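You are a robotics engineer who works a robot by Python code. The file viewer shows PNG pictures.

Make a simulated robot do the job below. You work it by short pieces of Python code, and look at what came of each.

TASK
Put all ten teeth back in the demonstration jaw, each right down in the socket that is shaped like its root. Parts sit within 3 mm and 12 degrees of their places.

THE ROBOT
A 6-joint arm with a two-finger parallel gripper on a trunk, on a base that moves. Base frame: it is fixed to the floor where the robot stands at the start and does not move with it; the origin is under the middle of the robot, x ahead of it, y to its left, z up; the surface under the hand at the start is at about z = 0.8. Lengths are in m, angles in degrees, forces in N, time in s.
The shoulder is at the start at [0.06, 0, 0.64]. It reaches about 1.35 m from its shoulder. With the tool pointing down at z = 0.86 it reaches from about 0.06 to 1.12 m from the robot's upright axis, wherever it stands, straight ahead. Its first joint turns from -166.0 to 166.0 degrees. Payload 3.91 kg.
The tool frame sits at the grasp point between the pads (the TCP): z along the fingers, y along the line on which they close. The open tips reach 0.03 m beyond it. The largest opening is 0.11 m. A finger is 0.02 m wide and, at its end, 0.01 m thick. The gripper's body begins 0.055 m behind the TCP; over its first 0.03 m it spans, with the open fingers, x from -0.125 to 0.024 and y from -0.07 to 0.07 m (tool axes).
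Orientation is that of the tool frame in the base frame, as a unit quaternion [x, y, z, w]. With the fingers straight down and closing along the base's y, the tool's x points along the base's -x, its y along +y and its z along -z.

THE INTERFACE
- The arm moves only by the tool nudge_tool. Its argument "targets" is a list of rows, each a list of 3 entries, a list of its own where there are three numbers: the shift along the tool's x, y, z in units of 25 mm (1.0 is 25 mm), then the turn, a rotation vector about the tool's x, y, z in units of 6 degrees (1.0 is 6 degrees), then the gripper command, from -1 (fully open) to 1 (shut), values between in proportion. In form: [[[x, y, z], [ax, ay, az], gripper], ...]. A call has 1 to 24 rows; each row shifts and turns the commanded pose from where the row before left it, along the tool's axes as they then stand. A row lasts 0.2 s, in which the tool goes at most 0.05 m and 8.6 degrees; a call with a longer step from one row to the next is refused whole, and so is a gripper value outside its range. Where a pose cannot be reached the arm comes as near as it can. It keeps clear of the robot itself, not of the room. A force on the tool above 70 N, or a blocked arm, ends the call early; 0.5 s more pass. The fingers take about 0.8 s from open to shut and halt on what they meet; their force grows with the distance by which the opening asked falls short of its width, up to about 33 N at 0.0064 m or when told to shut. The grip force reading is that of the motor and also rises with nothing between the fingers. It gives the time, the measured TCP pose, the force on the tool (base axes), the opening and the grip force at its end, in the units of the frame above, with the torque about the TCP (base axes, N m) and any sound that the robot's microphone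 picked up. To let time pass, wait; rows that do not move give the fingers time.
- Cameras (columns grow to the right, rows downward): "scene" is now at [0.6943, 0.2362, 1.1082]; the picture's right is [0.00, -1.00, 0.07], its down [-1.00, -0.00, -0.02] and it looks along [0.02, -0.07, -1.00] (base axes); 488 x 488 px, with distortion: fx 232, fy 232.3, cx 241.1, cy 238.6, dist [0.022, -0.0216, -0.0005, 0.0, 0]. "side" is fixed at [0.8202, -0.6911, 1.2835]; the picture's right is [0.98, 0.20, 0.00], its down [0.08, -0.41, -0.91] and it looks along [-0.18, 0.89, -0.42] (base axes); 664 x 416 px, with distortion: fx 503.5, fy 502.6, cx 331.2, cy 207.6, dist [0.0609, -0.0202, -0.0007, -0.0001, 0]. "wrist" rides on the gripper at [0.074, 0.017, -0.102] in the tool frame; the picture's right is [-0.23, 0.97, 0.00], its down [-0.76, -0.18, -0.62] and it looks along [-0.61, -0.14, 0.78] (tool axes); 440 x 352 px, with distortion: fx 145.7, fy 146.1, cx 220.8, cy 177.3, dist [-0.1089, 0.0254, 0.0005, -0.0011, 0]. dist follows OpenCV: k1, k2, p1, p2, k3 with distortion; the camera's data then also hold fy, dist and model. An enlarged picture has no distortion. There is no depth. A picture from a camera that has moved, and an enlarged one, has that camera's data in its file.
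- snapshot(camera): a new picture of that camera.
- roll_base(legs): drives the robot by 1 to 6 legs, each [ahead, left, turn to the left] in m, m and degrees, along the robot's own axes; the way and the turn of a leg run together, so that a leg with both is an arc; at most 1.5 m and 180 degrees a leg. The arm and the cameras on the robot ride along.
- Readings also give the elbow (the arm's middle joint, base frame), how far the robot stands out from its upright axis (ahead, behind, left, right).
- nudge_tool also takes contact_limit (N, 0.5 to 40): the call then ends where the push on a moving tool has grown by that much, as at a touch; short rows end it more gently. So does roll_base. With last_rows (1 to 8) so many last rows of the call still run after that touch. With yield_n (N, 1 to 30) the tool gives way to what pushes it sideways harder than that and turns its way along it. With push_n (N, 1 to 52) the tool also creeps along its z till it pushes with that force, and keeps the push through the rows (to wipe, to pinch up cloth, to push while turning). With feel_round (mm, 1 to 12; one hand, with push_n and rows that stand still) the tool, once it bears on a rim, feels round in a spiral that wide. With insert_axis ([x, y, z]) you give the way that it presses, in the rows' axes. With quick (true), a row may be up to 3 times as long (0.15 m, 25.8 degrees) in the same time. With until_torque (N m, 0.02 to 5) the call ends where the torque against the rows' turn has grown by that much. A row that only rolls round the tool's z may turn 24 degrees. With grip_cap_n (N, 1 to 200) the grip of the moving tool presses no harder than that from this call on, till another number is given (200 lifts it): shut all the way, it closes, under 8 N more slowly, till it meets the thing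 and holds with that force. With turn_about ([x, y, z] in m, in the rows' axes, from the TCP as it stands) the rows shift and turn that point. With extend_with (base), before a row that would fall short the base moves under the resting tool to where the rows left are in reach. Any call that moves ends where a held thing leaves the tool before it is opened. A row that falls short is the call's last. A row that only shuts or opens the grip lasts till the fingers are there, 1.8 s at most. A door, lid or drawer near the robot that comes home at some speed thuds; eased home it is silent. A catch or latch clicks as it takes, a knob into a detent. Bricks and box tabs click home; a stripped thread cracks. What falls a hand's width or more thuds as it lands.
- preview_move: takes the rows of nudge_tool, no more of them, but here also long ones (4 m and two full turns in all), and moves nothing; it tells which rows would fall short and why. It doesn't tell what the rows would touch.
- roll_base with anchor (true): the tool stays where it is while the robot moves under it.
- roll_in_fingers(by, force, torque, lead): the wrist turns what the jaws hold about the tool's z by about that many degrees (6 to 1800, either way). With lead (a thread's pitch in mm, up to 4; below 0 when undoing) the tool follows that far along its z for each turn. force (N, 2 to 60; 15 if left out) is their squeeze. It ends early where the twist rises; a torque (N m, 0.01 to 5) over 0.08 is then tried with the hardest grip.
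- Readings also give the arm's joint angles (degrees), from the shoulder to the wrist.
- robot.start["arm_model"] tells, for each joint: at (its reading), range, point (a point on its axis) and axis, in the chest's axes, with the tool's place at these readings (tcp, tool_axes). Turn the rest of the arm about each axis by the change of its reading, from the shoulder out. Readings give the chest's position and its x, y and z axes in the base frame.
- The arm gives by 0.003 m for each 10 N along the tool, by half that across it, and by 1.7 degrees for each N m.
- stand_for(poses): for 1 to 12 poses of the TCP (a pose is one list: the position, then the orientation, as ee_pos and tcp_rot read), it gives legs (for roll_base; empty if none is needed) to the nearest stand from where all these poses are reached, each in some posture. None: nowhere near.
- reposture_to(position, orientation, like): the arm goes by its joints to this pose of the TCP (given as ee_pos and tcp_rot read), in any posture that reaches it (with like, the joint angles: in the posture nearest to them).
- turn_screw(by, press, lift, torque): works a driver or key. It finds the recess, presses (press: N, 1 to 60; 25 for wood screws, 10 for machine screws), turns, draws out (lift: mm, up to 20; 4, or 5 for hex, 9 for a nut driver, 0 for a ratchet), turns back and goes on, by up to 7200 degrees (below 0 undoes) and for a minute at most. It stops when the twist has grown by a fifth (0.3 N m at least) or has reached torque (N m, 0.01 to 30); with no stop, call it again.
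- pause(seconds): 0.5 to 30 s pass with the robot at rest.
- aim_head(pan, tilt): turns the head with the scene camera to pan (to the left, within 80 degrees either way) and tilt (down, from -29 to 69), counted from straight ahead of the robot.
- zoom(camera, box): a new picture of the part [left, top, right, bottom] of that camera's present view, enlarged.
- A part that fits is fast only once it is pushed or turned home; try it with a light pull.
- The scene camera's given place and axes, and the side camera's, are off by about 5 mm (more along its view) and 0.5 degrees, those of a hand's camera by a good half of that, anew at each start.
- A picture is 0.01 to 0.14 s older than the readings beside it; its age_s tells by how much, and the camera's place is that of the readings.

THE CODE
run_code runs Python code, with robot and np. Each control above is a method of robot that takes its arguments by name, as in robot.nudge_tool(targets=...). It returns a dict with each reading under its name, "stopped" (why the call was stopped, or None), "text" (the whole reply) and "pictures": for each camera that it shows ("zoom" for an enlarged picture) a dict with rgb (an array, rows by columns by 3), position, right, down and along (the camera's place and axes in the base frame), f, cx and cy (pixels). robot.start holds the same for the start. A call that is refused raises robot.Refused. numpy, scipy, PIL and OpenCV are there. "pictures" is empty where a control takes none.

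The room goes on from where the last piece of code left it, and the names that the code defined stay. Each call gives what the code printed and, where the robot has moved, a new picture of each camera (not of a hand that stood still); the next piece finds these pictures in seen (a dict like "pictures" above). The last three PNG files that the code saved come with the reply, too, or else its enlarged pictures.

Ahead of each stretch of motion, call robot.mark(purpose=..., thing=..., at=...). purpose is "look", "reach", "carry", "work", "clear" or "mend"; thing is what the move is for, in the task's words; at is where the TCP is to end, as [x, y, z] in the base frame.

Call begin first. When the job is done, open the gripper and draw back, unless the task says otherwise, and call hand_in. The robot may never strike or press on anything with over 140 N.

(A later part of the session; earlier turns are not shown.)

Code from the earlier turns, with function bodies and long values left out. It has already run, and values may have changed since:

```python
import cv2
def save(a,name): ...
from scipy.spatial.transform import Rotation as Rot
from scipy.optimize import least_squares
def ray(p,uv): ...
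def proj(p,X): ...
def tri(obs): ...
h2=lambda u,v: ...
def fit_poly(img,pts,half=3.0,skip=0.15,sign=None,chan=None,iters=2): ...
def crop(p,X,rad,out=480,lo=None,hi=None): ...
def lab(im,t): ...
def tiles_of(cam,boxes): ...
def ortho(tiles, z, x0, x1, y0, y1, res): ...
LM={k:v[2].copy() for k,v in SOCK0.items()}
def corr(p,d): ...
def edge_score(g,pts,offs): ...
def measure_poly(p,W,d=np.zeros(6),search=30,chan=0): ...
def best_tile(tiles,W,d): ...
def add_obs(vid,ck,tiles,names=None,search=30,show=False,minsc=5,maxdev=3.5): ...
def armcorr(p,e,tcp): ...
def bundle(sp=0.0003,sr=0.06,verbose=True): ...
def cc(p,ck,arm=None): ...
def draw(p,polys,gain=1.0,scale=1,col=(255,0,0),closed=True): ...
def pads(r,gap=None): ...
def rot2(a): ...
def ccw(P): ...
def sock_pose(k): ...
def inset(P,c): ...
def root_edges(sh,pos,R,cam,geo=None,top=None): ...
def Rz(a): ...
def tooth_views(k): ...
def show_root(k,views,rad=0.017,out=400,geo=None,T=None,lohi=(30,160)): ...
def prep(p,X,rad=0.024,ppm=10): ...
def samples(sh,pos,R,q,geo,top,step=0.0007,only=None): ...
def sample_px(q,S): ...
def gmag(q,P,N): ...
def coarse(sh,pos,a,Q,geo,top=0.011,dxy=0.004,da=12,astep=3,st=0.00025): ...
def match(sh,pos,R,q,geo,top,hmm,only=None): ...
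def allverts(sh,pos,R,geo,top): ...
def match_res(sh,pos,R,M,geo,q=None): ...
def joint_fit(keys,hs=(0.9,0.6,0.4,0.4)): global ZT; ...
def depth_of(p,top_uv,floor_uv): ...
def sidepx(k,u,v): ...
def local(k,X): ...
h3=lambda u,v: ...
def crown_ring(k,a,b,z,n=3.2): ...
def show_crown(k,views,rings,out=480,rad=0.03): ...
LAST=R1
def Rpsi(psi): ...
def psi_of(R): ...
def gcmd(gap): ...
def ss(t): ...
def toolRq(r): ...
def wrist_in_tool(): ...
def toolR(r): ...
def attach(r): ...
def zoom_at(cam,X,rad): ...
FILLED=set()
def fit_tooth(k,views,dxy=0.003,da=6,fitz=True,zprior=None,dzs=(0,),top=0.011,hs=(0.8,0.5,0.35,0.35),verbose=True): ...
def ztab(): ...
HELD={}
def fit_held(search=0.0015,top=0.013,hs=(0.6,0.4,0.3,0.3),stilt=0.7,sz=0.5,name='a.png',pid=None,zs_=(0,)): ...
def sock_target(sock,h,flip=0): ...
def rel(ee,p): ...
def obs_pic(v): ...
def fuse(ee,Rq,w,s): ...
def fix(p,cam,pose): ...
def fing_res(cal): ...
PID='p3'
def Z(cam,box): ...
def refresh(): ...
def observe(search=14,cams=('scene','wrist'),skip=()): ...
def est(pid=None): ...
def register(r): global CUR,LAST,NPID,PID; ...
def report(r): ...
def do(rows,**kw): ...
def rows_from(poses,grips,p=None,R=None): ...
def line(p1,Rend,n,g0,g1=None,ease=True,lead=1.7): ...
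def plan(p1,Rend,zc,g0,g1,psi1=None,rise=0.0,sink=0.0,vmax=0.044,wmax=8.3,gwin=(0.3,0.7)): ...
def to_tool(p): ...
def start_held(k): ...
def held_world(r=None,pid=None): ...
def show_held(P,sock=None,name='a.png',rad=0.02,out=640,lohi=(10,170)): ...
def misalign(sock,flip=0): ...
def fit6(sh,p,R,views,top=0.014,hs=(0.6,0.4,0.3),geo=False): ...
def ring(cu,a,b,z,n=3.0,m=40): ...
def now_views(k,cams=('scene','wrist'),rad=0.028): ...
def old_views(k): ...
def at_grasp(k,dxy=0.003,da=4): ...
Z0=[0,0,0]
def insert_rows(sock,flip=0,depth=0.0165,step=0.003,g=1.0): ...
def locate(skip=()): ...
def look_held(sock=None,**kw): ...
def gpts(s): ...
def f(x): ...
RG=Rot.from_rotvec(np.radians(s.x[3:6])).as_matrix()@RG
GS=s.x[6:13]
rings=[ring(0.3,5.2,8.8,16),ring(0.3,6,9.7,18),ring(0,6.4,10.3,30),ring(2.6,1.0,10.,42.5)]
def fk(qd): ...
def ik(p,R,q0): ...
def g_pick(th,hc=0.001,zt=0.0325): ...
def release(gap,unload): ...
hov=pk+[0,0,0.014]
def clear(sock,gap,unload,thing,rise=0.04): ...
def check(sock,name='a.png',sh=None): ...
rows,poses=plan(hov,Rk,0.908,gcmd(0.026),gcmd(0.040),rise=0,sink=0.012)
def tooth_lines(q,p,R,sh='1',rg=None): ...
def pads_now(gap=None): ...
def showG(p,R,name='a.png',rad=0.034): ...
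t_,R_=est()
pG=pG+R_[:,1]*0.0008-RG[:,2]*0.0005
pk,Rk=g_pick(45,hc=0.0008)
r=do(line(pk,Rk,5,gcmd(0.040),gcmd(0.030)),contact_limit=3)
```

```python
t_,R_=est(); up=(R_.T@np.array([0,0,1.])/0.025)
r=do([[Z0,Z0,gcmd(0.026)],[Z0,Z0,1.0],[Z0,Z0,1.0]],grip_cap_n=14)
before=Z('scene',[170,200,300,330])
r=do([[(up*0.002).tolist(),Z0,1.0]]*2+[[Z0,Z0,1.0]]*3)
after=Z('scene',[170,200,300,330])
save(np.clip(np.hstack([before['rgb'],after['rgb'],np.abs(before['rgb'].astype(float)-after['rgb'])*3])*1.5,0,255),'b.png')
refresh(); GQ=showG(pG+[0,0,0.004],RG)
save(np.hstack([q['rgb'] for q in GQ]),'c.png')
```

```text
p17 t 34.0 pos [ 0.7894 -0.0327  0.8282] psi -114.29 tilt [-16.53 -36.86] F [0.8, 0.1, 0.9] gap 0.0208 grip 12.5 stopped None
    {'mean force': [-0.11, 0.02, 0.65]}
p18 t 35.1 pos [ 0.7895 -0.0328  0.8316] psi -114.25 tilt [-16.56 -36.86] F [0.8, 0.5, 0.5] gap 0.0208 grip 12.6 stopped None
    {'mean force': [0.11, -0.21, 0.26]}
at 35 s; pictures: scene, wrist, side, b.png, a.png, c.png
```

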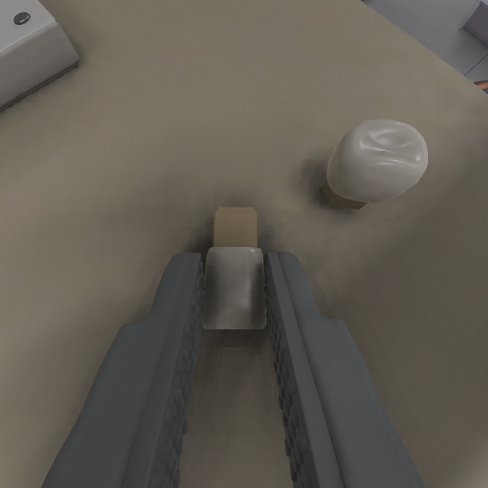

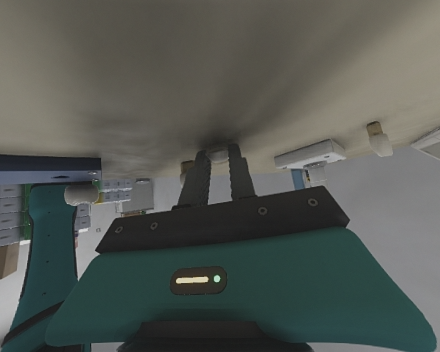

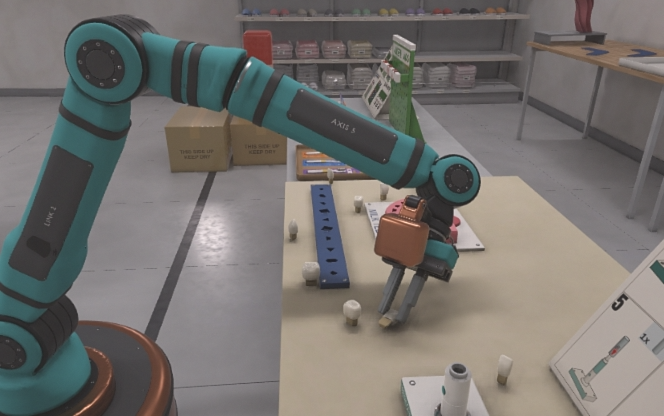

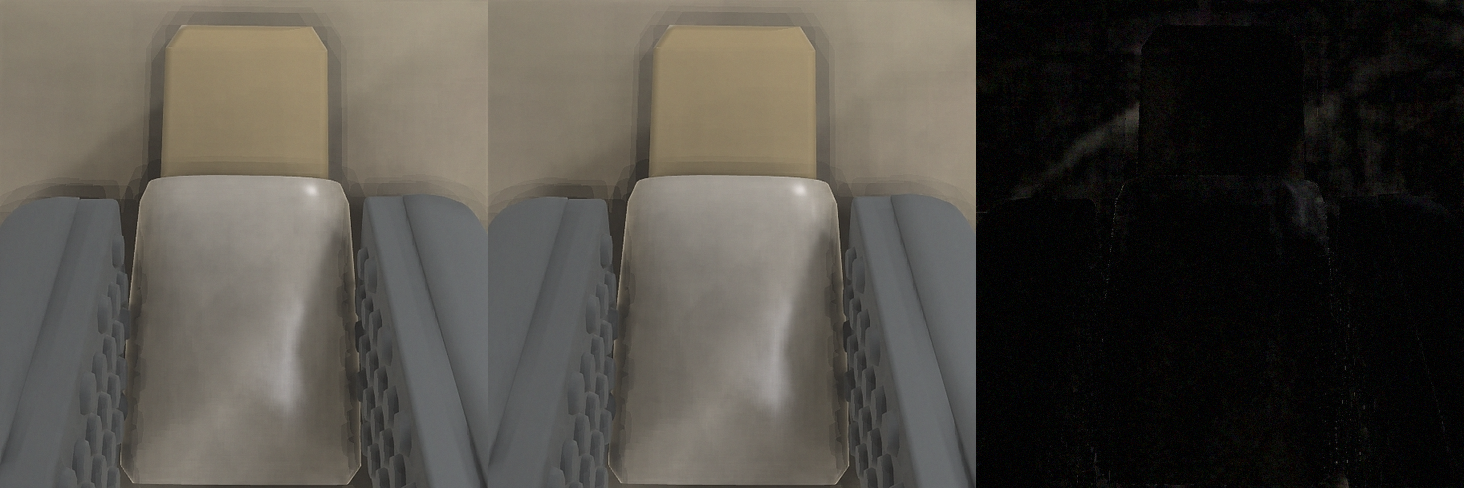

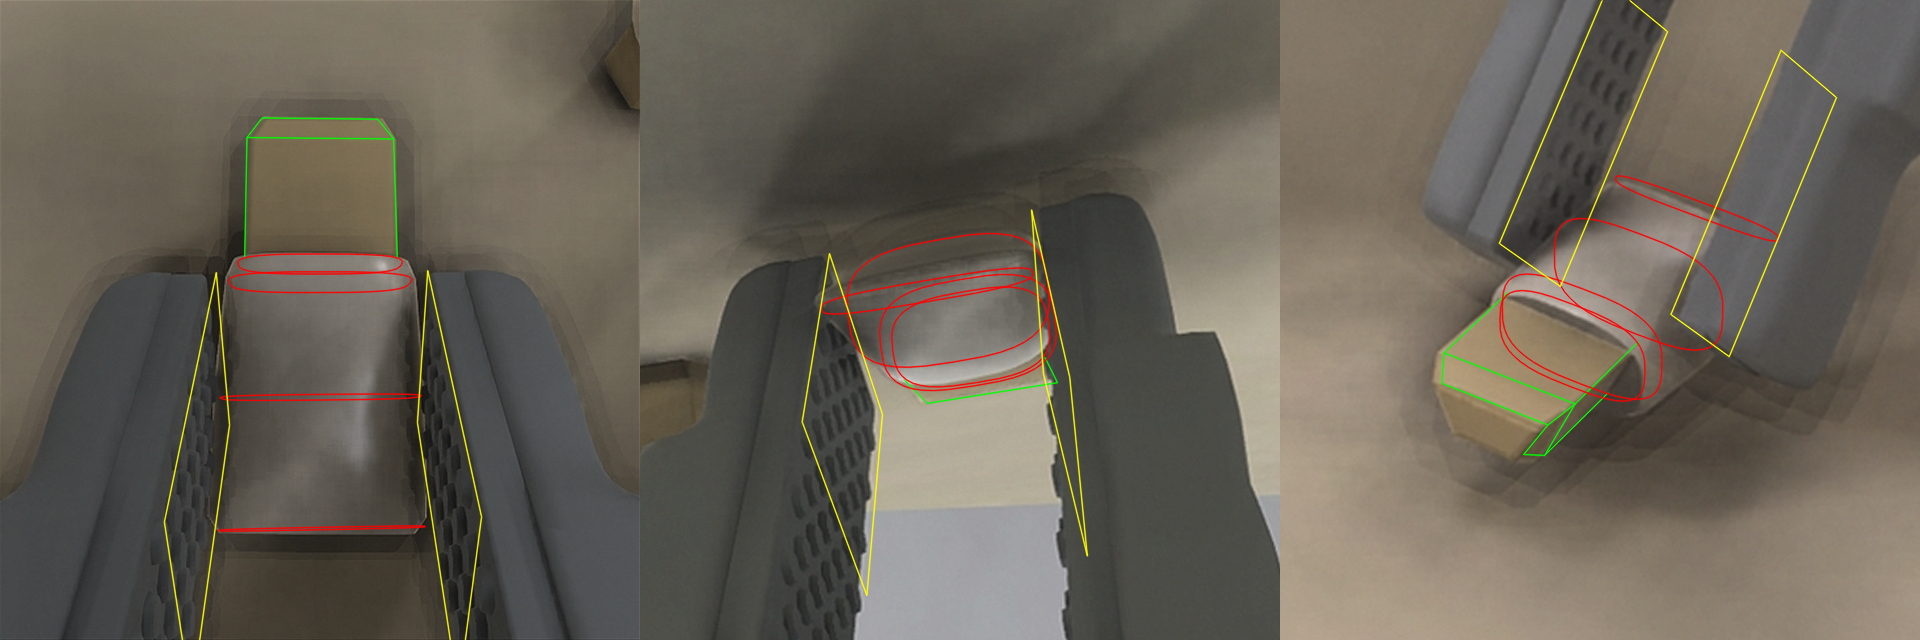

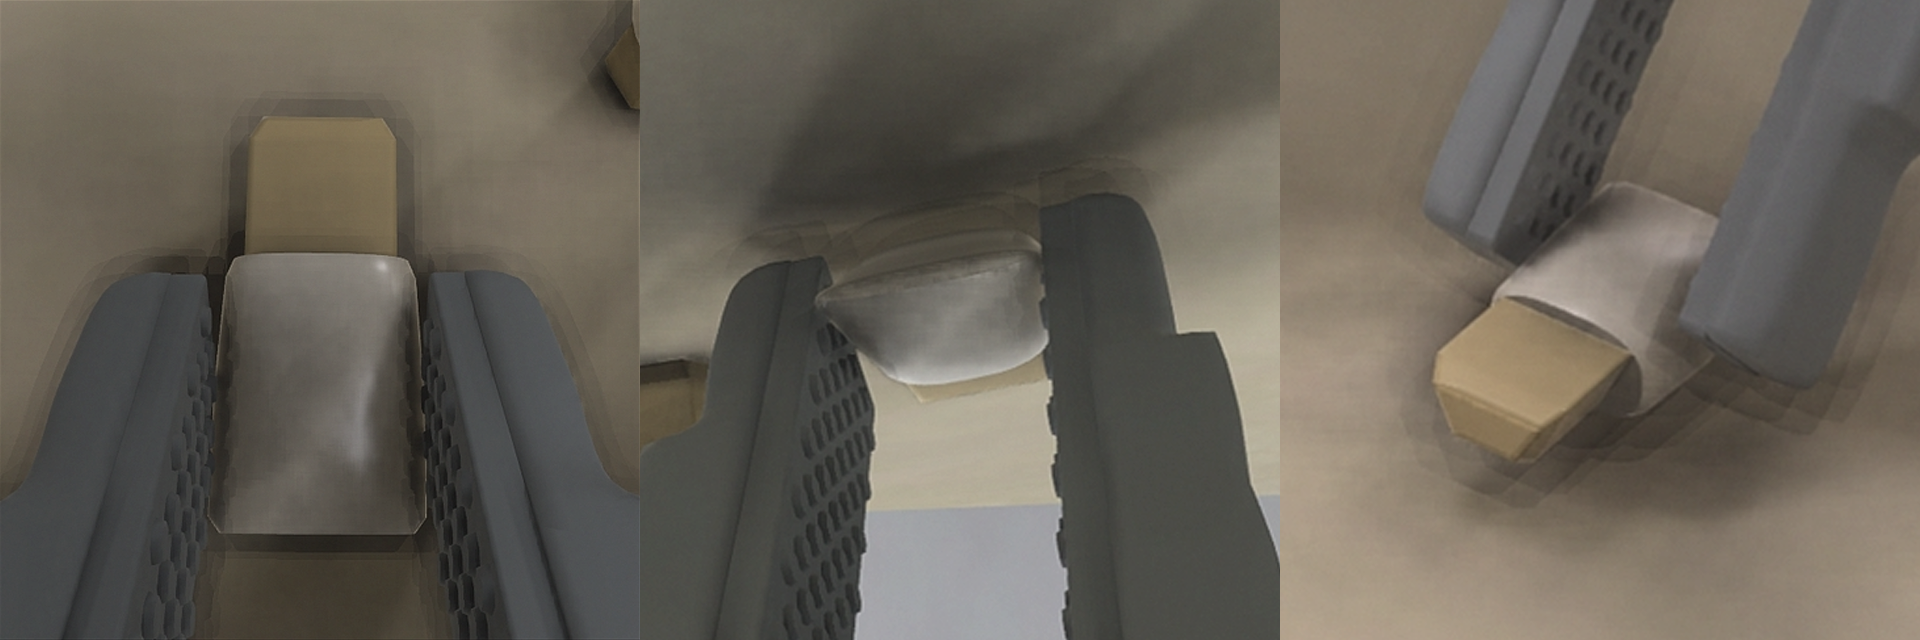

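```python
def fit_pts(p0,R0_,VW_,free=(2,),sfree=0.7):
    G=gpts(GS)
    def f(x):
        R=Rot.from_rotvec(np.radians(x[3:6])).as_matrix()@R0_; out=[x[3:6]/5,x[6:]/sfree]
        for i,(p,o) in enumerate(VW_):
            for k,uv in o.items(): out.append((proj(p,(x[:3]+(x[6:] if i in free else 0)+R@np.array(G[k]))/1e3)[0]-uv)/(2 if k[0]!='e' else 3))
        return np.concatenate(out)
    s=least_squares(f,np.r_[p0*1e3,0,0,0,0,0,0],loss='soft_l1'); print(np.round(s.x,2),np.sqrt(np.mean(s.fun**2)),np.round(np.sqrt(np.diag(np.linalg.inv(s.jac.T@s.jac)))[:6],2))
    return s.x[:3]/1e3,Rot.from_rotvec(np.radians(s.x[3:6])).as_matrix()@R0_
p2_,R2_=fit_pts(pG+[0,0,.004],RG,[(GQ[0],{'botR':(265,118),'botL':(383,119),'chR':(250,138),'chL':(396,139),'eR':(219,532),'eL':(416,534)}),
 (GQ[1],{'chL':(280,402),'eL':(190,291),'eR':(390,254)}),(GQ[2],{'botL':(154,380),'botR':(261,426),'chL':(157,353),'chR':(287,410),'eL':(334,183)})])
print(R2_)
t_,R_=est(); HELD.clear(); HELD.update(k='G',sh='1',p=R_.T@(p2_-t_),R=R_.T@R2_); HELD['p0']=HELD['p'].copy(); HELD['R0']=HELD['R'].copy()
print(HELD['p'],HELD['R'])
GQ=showG(p2_,R2_)
tp,Rw=sock_target('R1',0.008); print(tp,psi_of(Rw),ik(tp,Rw,[-17,3,0,115,35,20,135]))
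rows,poses=plan(tp,Rw,0.915,1,1,rise=0.02,sink=0.01,vmax=0.03,wmax=7.5)
q=LAST['joint angles']
HP={'tipc':[-.01,0,.03],'root':HELD['p'],'head1':[-.085,0,-.027],'head2':[-.115,0,-.09],'wcam':[.085,.017,-.098]}
for p,R in poses:
    q,e=ik(p,R,q); print(p,q,e,{k:np.round(p+R@np.array(v),3).tolist() for k,v in HP.items() if k in('root','head1')})
```

```text
[770.01 -75.33 809.72  -0.24   2.43  -1.18  -0.39  -0.02   0.08] 1.1423120559759146 [0.19 0.13 0.24 0.54 0.74 0.38]
[[ 0.0132  0.903   0.4293]
 [ 0.0314 -0.4295  0.9025]
 [ 0.9994  0.0016 -0.034 ]]
[-0.0177 -0.0003  0.0485] [[-0.6808 -0.0158  0.7323]
 [-0.0004  0.9998  0.0212]
 [-0.7324  0.0142 -0.6807]]
[0.74   0.2538 0.8872] -147.57031398553548 (array([-18. ,   2.1,  -0. , 114.5,  27.9,  19. , 143.5]), 0.0)
[ 0.7895 -0.0328  0.8424] [ -7.1  23.2  -0.   90.7 -37.1  92.8 128.6] 0.0 {'root': [0.77, -0.075, 0.821], 'head1': [0.773, -0.07, 0.922]}
[ 0.7892 -0.031   0.8672] [ -7.2  22.4   0.   89.1 -36.6  94.5 127.3] 0.0 {'root': [0.77, -0.073, 0.845], 'head1': [0.772, -0.069, 0.946]}
[ 0.7871 -0.019   0.8945] [ -7.3  21.1   0.   87.  -33.1  95.7 126.9] 0.0 {'root': [0.767, -0.059, 0.869], 'head1': [0.766, -0.061, 0.97]}
[0.7833 0.0029 0.9128] [ -7.5  19.7  -0.   85.5 -26.7  95.2 128.4] 0.0 {'root': [0.763, -0.034, 0.882], 'head1': [0.756, -0.046, 0.982]}
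[0.7793 0.0265 0.915 ] [ -7.7  18.3  -0.   85.9 -20.1  92.3 131.1] 0.0 {'root': [0.76, -0.005, 0.879], 'head1': [0.745, -0.029, 0.976]}
[0.7752 0.05   0.915 ] [ -7.9  16.7  -0.   87.1 -13.9  88.4 133.9] 0.0 {'root': [0.757, 0.023, 0.875], 'head1': [0.734, -0.01, 0.967]}
[0.7711 0.0736 0.915 ] [ -8.2  14.9  -0.   88.8  -8.1  83.5 136.5] 0.0 {'root': [0.755, 0.052, 0.871], 'head1': [0.724, 0.011, 0.957]}
[0.7671 0.0972 0.915 ] [ -8.6  13.    0.   91.   -2.8  77.8 138.9] 0.0 {'root': [0.754, 0.081, 0.868], 'head1': [0.713, 0.033, 0.947]}
[0.763  0.1208 0.915 ] [ -9.1  10.9  -0.   93.7   2.1  71.3 141. ] 0.0 {'root': [0.754, 0.11, 0.865], 'head1': [0.704, 0.057, 0.935]}
[0.7589 0.1444 0.915 ] [ -9.9   8.9  -0.   96.8   6.6  64.1 142.9] 0.0 {'root': [0.754, 0.139, 0.864], 'head1': [0.696, 0.082, 0.924]}
[0.7548 0.1679 0.915 ] [-11.    6.8  -0.  100.1  10.8  56.1 144.4] 0.0 {'root': [0.755, 0.167, 0.863], 'head1': [0.688, 0.109, 0.912]}
[0.7508 0.1915 0.915 ] [-12.4   4.9   0.  103.5  14.7  47.5 145.7] 0.0 {'root': [0.756, 0.195, 0.864], 'head1': [0.682, 0.136, 0.9]}
[0.7467 0.2151 0.915 ] [-14.2   3.2  -0.  107.   18.3  38.2 146.6] 0.0 {'root': [0.758, 0.222, 0.865], 'head1': [0.678, 0.165, 0.889]}
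[0.7428 0.2377 0.9147] [-16.3   1.9   0.  110.3  21.8  28.7 147.2] 0.0 {'root': [0.759, 0.248, 0.867], 'head1': [0.675, 0.193, 0.878]}
[0.7405 0.2511 0.9063] [-17.7   1.6   0.  112.7  24.9  22.  146.3] 0.0 {'root': [0.76, 0.262, 0.86], 'head1': [0.674, 0.209, 0.864]}
[0.74   0.2538 0.8937] [-18.    1.9   0.  114.   27.   19.6 144.4] 0.0 {'root': [0.76, 0.265, 0.848], 'head1': [0.674, 0.213, 0.85]}
[0.74   0.2538 0.8872] [-18.    2.1   0.  114.5  27.9  19.  143.5] 0.0 {'root': [0.76, 0.265, 0.841], 'head1': [0.674, 0.213, 0.843]}
at 35 s; pictures: a.png
```

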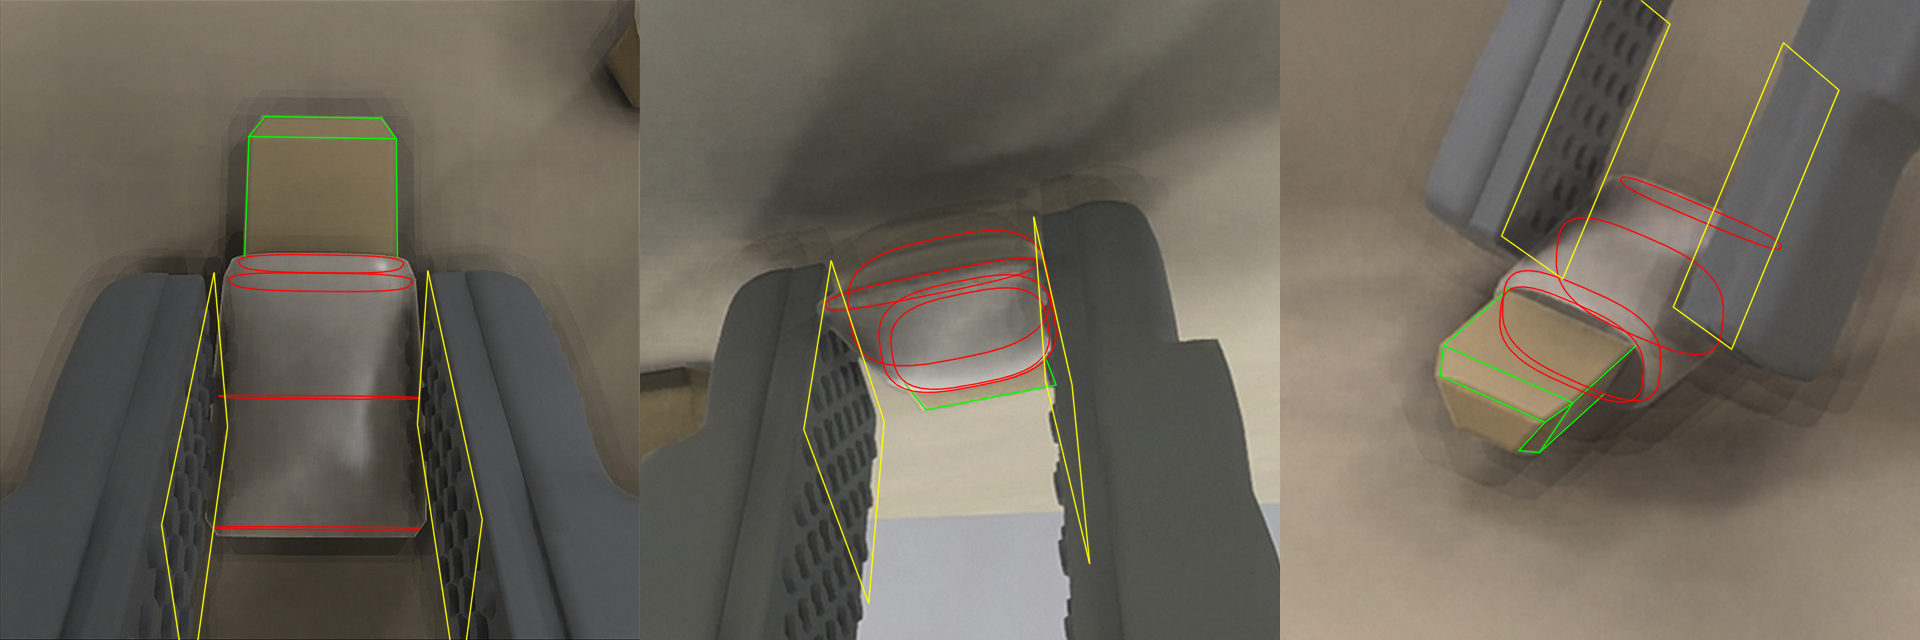

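```python
robot.mark(purpose='mend',thing='fallen central incisor, to its socket',at=(tp-[0,0,0.024]).tolist())
r=do(rows); print(tp,r['joint angles'])
if r['stopped'] is None:
    refresh(); locate(['R1']); misalign('R1')
    X,R=held_world(); GQ=showG(X,R)
    save(np.hstack([draw(q,[LM['R1']],col=(0,200,255)) for q in GQ]),'b.png')
    save(cv2.resize(Z('side',[280,130,470,250])['rgb'],None,fx=2,fy=2),'c.png')
```

```text
p19 t 39.0 pos [0.741  0.2534 0.8889] psi -148.02 tilt [36.5  20.74] F [-0.3, 0.6, 0.3] gap 0.0208 grip 12.8 stopped None
[0.74   0.2538 0.8872] [-18.1, 1.8, 0.0, 114.4, 26.9, 19.1, 144.8]
scene []
wrist [('L5', [-2.5, -2.2]), ('L4', [-2.9, -2.2]), ('L3', [-3.1, -2.5]), ('L2', [-3.6, -2.9]), ('R4', [-3.6, -2.3]), ('R5', [-3.5, -1.9]), ('b0', [-0.8, -3.3])]
pose fix [-0.23 -1.11  0.07  0.02  0.06  0.05] rms 0.98 [0.7408 0.2523 0.889 ]
root - socket: world [ 0.79 -1.57  9.8 ] tool [ 7.06  1.95 -6.74] turn [ 0.05  0.07 -0.36]
at 39 s; pictures: scene, wrist, side, a.png, b.png, c.png
```

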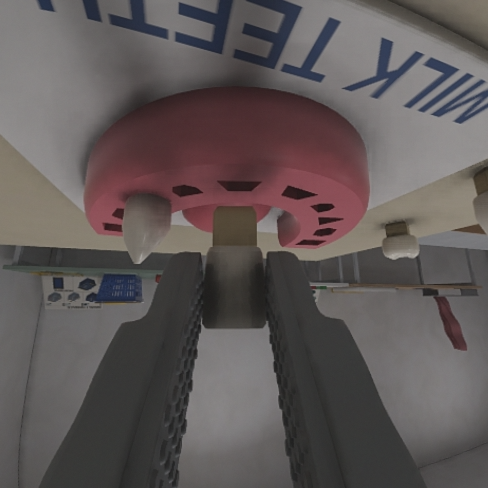

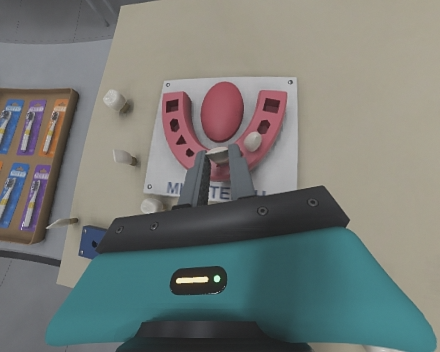

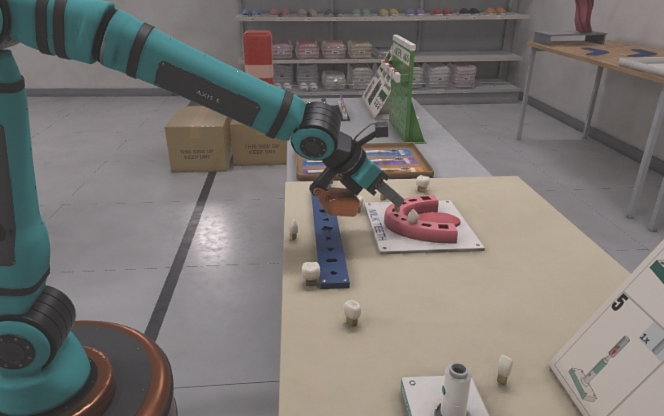

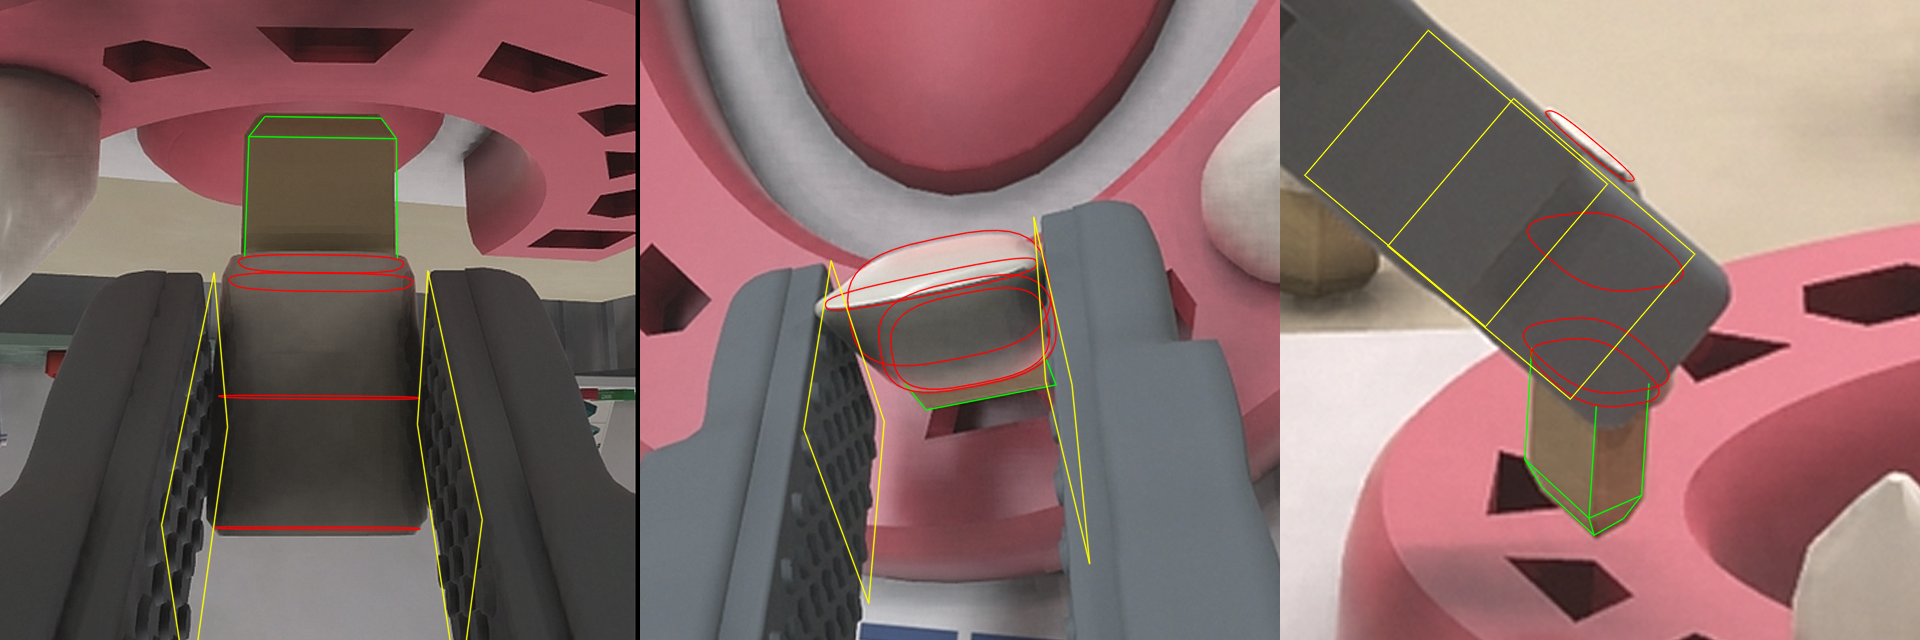

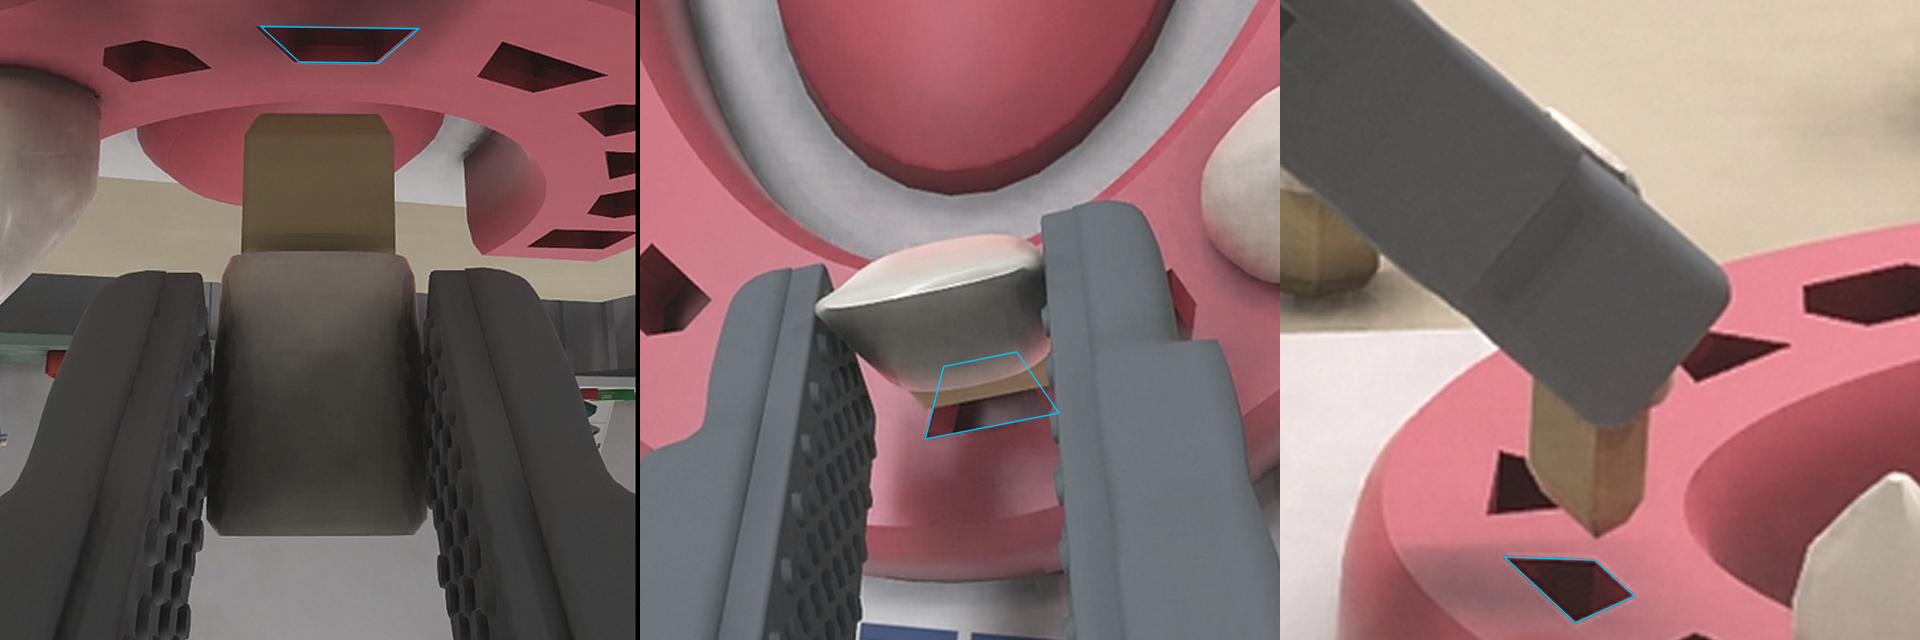

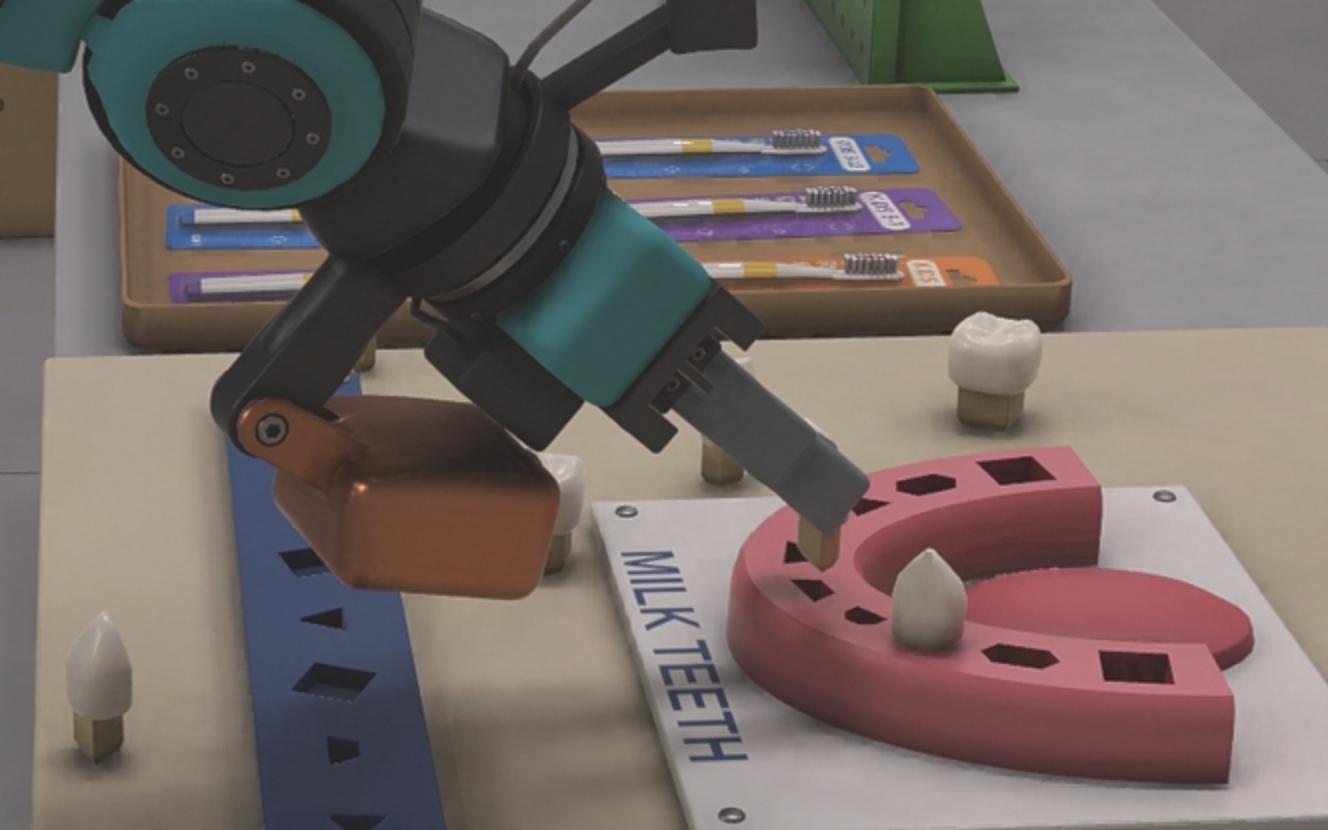

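```python
q=cc(Z('side',[280,130,470,250]),'side'); t_,R_=est()
for w in (0.03,0.04,0.05):
    out=[]
    for uv in [(350,587),(528,598),(558,485),(245,445)]:
        d=ray(q,h2(*uv))[0]; s=(w-(q['position']-t_)@R_[:,1])/(d@R_[:,1]); X=q['position']+s*d; out.append((np.round(X,3).tolist(),np.round(R_.T@(X-t_),3).tolist()))
    print(w,out)
X,R=held_world()
p3_,R3_=fit_pts(X,R,[(GQ[0],{'botR':(261,115),'botL':(379,116),'chR':(246,136),'chL':(393,138),'eR':(218,533),'eL':(416,535)}),
 (GQ[1],{'chL':(283,408)}),(GQ[2],{'botR':(313,537),'chR':(311,519),'chL':(249,463),'eL':(268,107)})],sfree=0.2)
print((p3_-X)*1e3,np.degrees(Rot.from_matrix(R3_@R.T).as_rotvec()))
```

```text
0.03 [([0.64, 0.157, 0.872], [-0.105, 0.03, -0.087]), ([0.686, 0.184, 0.861], [-0.077, 0.03, -0.04]), ([0.693, 0.189, 0.894], [-0.047, 0.03, -0.057]), ([0.615, 0.143, 0.918], [-0.091, 0.03, -0.139])]
0.04 [([0.643, 0.147, 0.877], [-0.104, 0.04, -0.092]), ([0.687, 0.173, 0.866], [-0.076, 0.04, -0.047]), ([0.694, 0.178, 0.898], [-0.047, 0.04, -0.063]), ([0.617, 0.133, 0.922], [-0.09, 0.04, -0.145])]
0.05 [([0.645, 0.137, 0.882], [-0.102, 0.05, -0.098]), ([0.689, 0.163, 0.871], [-0.076, 0.05, -0.053]), ([0.696, 0.168, 0.903], [-0.046, 0.05, -0.069]), ([0.62, 0.123, 0.927], [-0.089, 0.05, -0.15])]
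[761.52 263.7  842.84   0.15  -0.93  -0.47   0.04  -0.02  -0.04] 0.8320875317346381 [0.17 0.22 0.12 0.55 0.51 1.08]
[ 0.2961 -0.0896 -0.1493] [ 0.1462 -0.9262 -0.47  ]
at 39 s; pictures: 521_zoom.png
```

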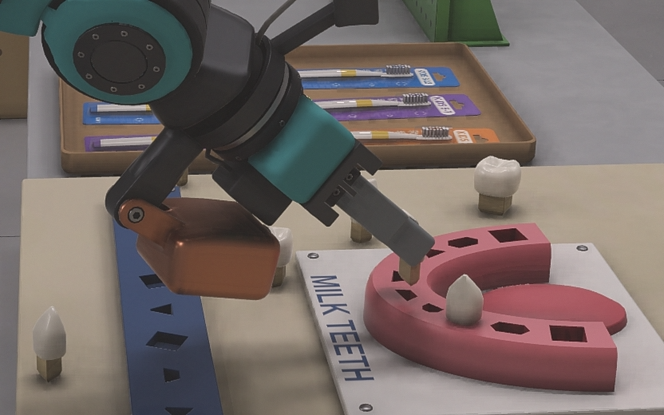

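```python
t_,R_=est(); Rm=Rot.from_rotvec(0.7*Rot.from_matrix(R3_@R.T).as_rotvec()).as_matrix()@R
HELD['p']=R_.T@(p3_-t_)-np.array([0,0.00015,0]); HELD['R']=R_.T@Rm
def insert_rows(sock,flip=0,depth=0.0185,step=0.003,g=1.0):
    X,_=held_world(); h=X[2]-LM[sock][0,2]
    tp,Rw=sock_target(sock,0,flip); hs=[max(h-0.002,min(h,0.003))]
    n=int(np.ceil((hs[0]+depth)/step)); hs+=list(np.linspace(hs[0],-depth,n+1)[1:])
    return rows_from([(tp+[0,0,x],Rw) for x in hs],[g]*len(hs))+[[Z0,Z0,g]]*2,tp-[0,0,0.016]
rows,endp=insert_rows('R1',depth=0.018)
r=do(rows,contact_limit=5)
refresh(); locate(['R1']); misalign('R1')
X,R=held_world(); GQ=showG(X,R)
```

```text
p20 t 41.7 pos [0.7411 0.2544 0.8642] psi -147.09 tilt [35.85 21.21] F [0.1, 0.0, 1.7] gap 0.0208 grip 12.8 stopped stopped in row 11: the force on the tool changed by as much as was asked; the commanded pose now lies on the row's line, as far along as the tool got
    {'stopped in row 11': "the force on the tool changed by as much as was asked; the commanded pose now lies on the row's line, as far along as the tool got"}
scene []
wrist [('L5', [-2.5, -2.5]), ('L4', [-2.5, -2.6]), ('L3', [-2.8, -2.7]), ('L2', [-2.9, -3.1]), ('R4', [-3.3, -3.1]), ('R5', [-3.2, -2.4]), ('b0', [0.1, -3.3])]
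pose fix [-0.32 -0.84  0.11 -0.04  0.09  0.01] rms 0.84 [0.7408 0.2535 0.8643]
root - socket: world [  0.46  -0.23 -15.28] tool [-10.9    0.14  10.71] turn [-0.12 -0.13  0.24]
at 42 s; pictures: scene, wrist, side, a.png
```

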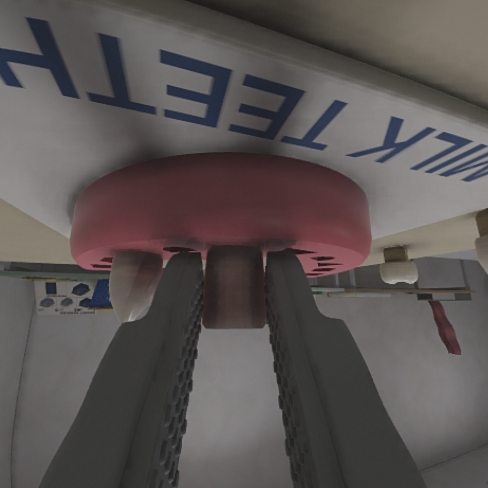

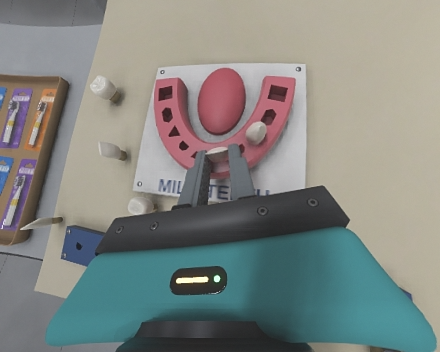

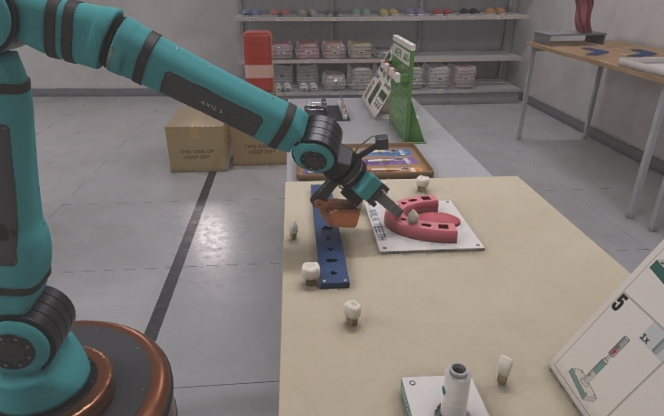

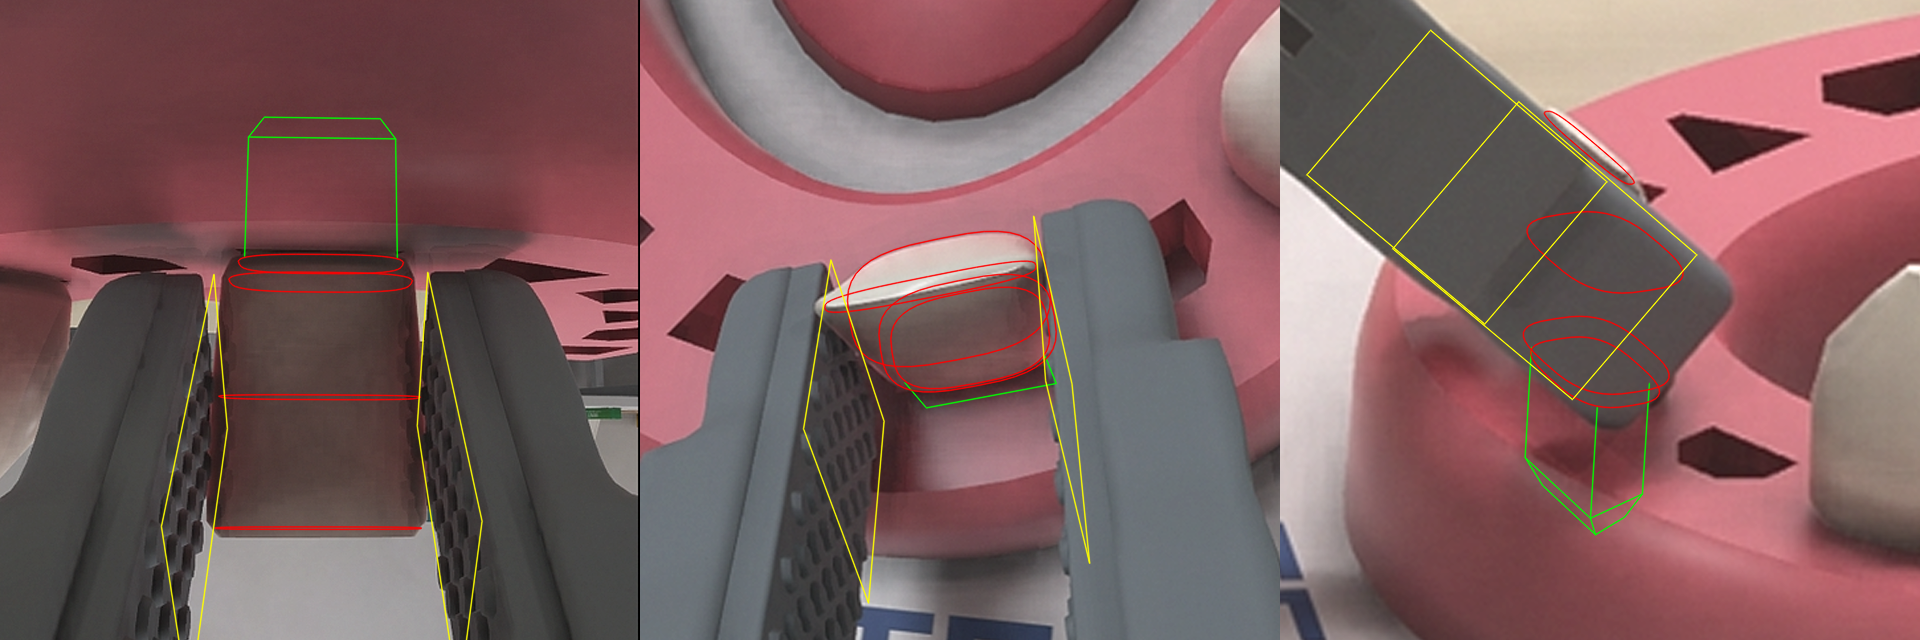

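```python
r=clear('R1',0.029,0.0003,'central incisor (trapezoid root)',rise=0.036)
check('R1')
# refit the standing teeth with the newest calibration
bundle(sp=0.0006,sr=0.07)
```

```text
p21 t 43.4 pos [0.7415 0.2551 0.9005] psi -147.02 tilt [35.81 21.12] F [-0.1, -0.5, -0.7] gap 0.0286 grip 0.1 stopped None
scene [('L1', [-1.8, 5.9]), ('R2', [0.2, 6.4])]
wrist [('L5', [-2.3, -5.3]), ('L4', [-2.5, -5.8]), ('L3', [-2.6, -6.1]), ('R4', [-2.8, -6.1]), ('R5', [-2.5, -5.9])]
pose fix [-1.49 -0.35 -0.28 -0.29 -0.12 -0.19] rms 1.76 [0.74   0.2548 0.9002]
scene0 [-1.22  6.54  4.43] [ 0.201  0.28  -0.068] 1.0014 sd [0.24 0.27 0.28] [0.04 0.04 0.05]
scene [-1.24  6.66  4.34] [ 0.245  0.33  -0.067] 1.0014 sd [0.14 0.19 0.2 ] [0.03 0.04 0.04]
wrist [ 2.42 -1.05  0.58] [-0.058 -0.048  0.112] 0.9998 sd [0.16 0.17 0.27] [0.03 0.03 0.04]
side [0.18 0.12 3.39] [-0.004 -0.108 -0.238] 0.9993 sd [0.84 0.43 2.27] [0.02 0.05 0.03]
zj [0.8331] [0.0003] zb [0.8111] L1 [0.7537 0.2902 0.8331] [0.0002 0.0002]
p19 [ 0.13 -0.45 -0.03] [0.085 0.009 0.044]
p2 [-0.    0.14 -0.44] [-0.017 -0.001  0.005]
p20 [ 0.04 -0.17 -0.03] [0.031 0.042 0.004]
p21 [-1.03  0.13 -0.27] [-0.163 -0.104 -0.15 ]
p3 [ 0.26  0.17 -0.2 ] [-0.     0.004  0.001]
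p4 [ 0.56  0.37 -0.51] [-0.075 -0.035 -0.041]
p8 [0.11 0.52 0.01] [-0.002 -0.023  0.003]
p9 [-0.15  0.12  0.33] [-0.012 -0.021  0.002]
{'s0': 0.6, 's1': 0.68, 'w0': 0.48, 'side': 0.44, 'sp1': 0.31, 'wp1': 0.74, 'sp2': 0.62, 'wp2': 0.54, 'sp3': 0.36, 'wp3': 0.43, 'sp4': 0.38, 'wp4': 0.48, 'sp8': 0.3, 'wp8': 0.33, 'sp9': 0.17, 'wp9': 0.26, 'sp10': 0.19, 'wp10': 0.33, 'sp11': 0.2, 'wp11': 0.33, 'sp12': 0.25, 'wp12': 0.36, 'sp13': 0.17, 'wp13': 0.36, 'sp14': 0.53, 'wp14': 0.33, 'wp19': 0.72, 'wp20': 0.71, 'sp21': 1.88, 'wp21': 1.0} [0.87]
at 43 s; pictures: scene, wrist, side, a.png
```

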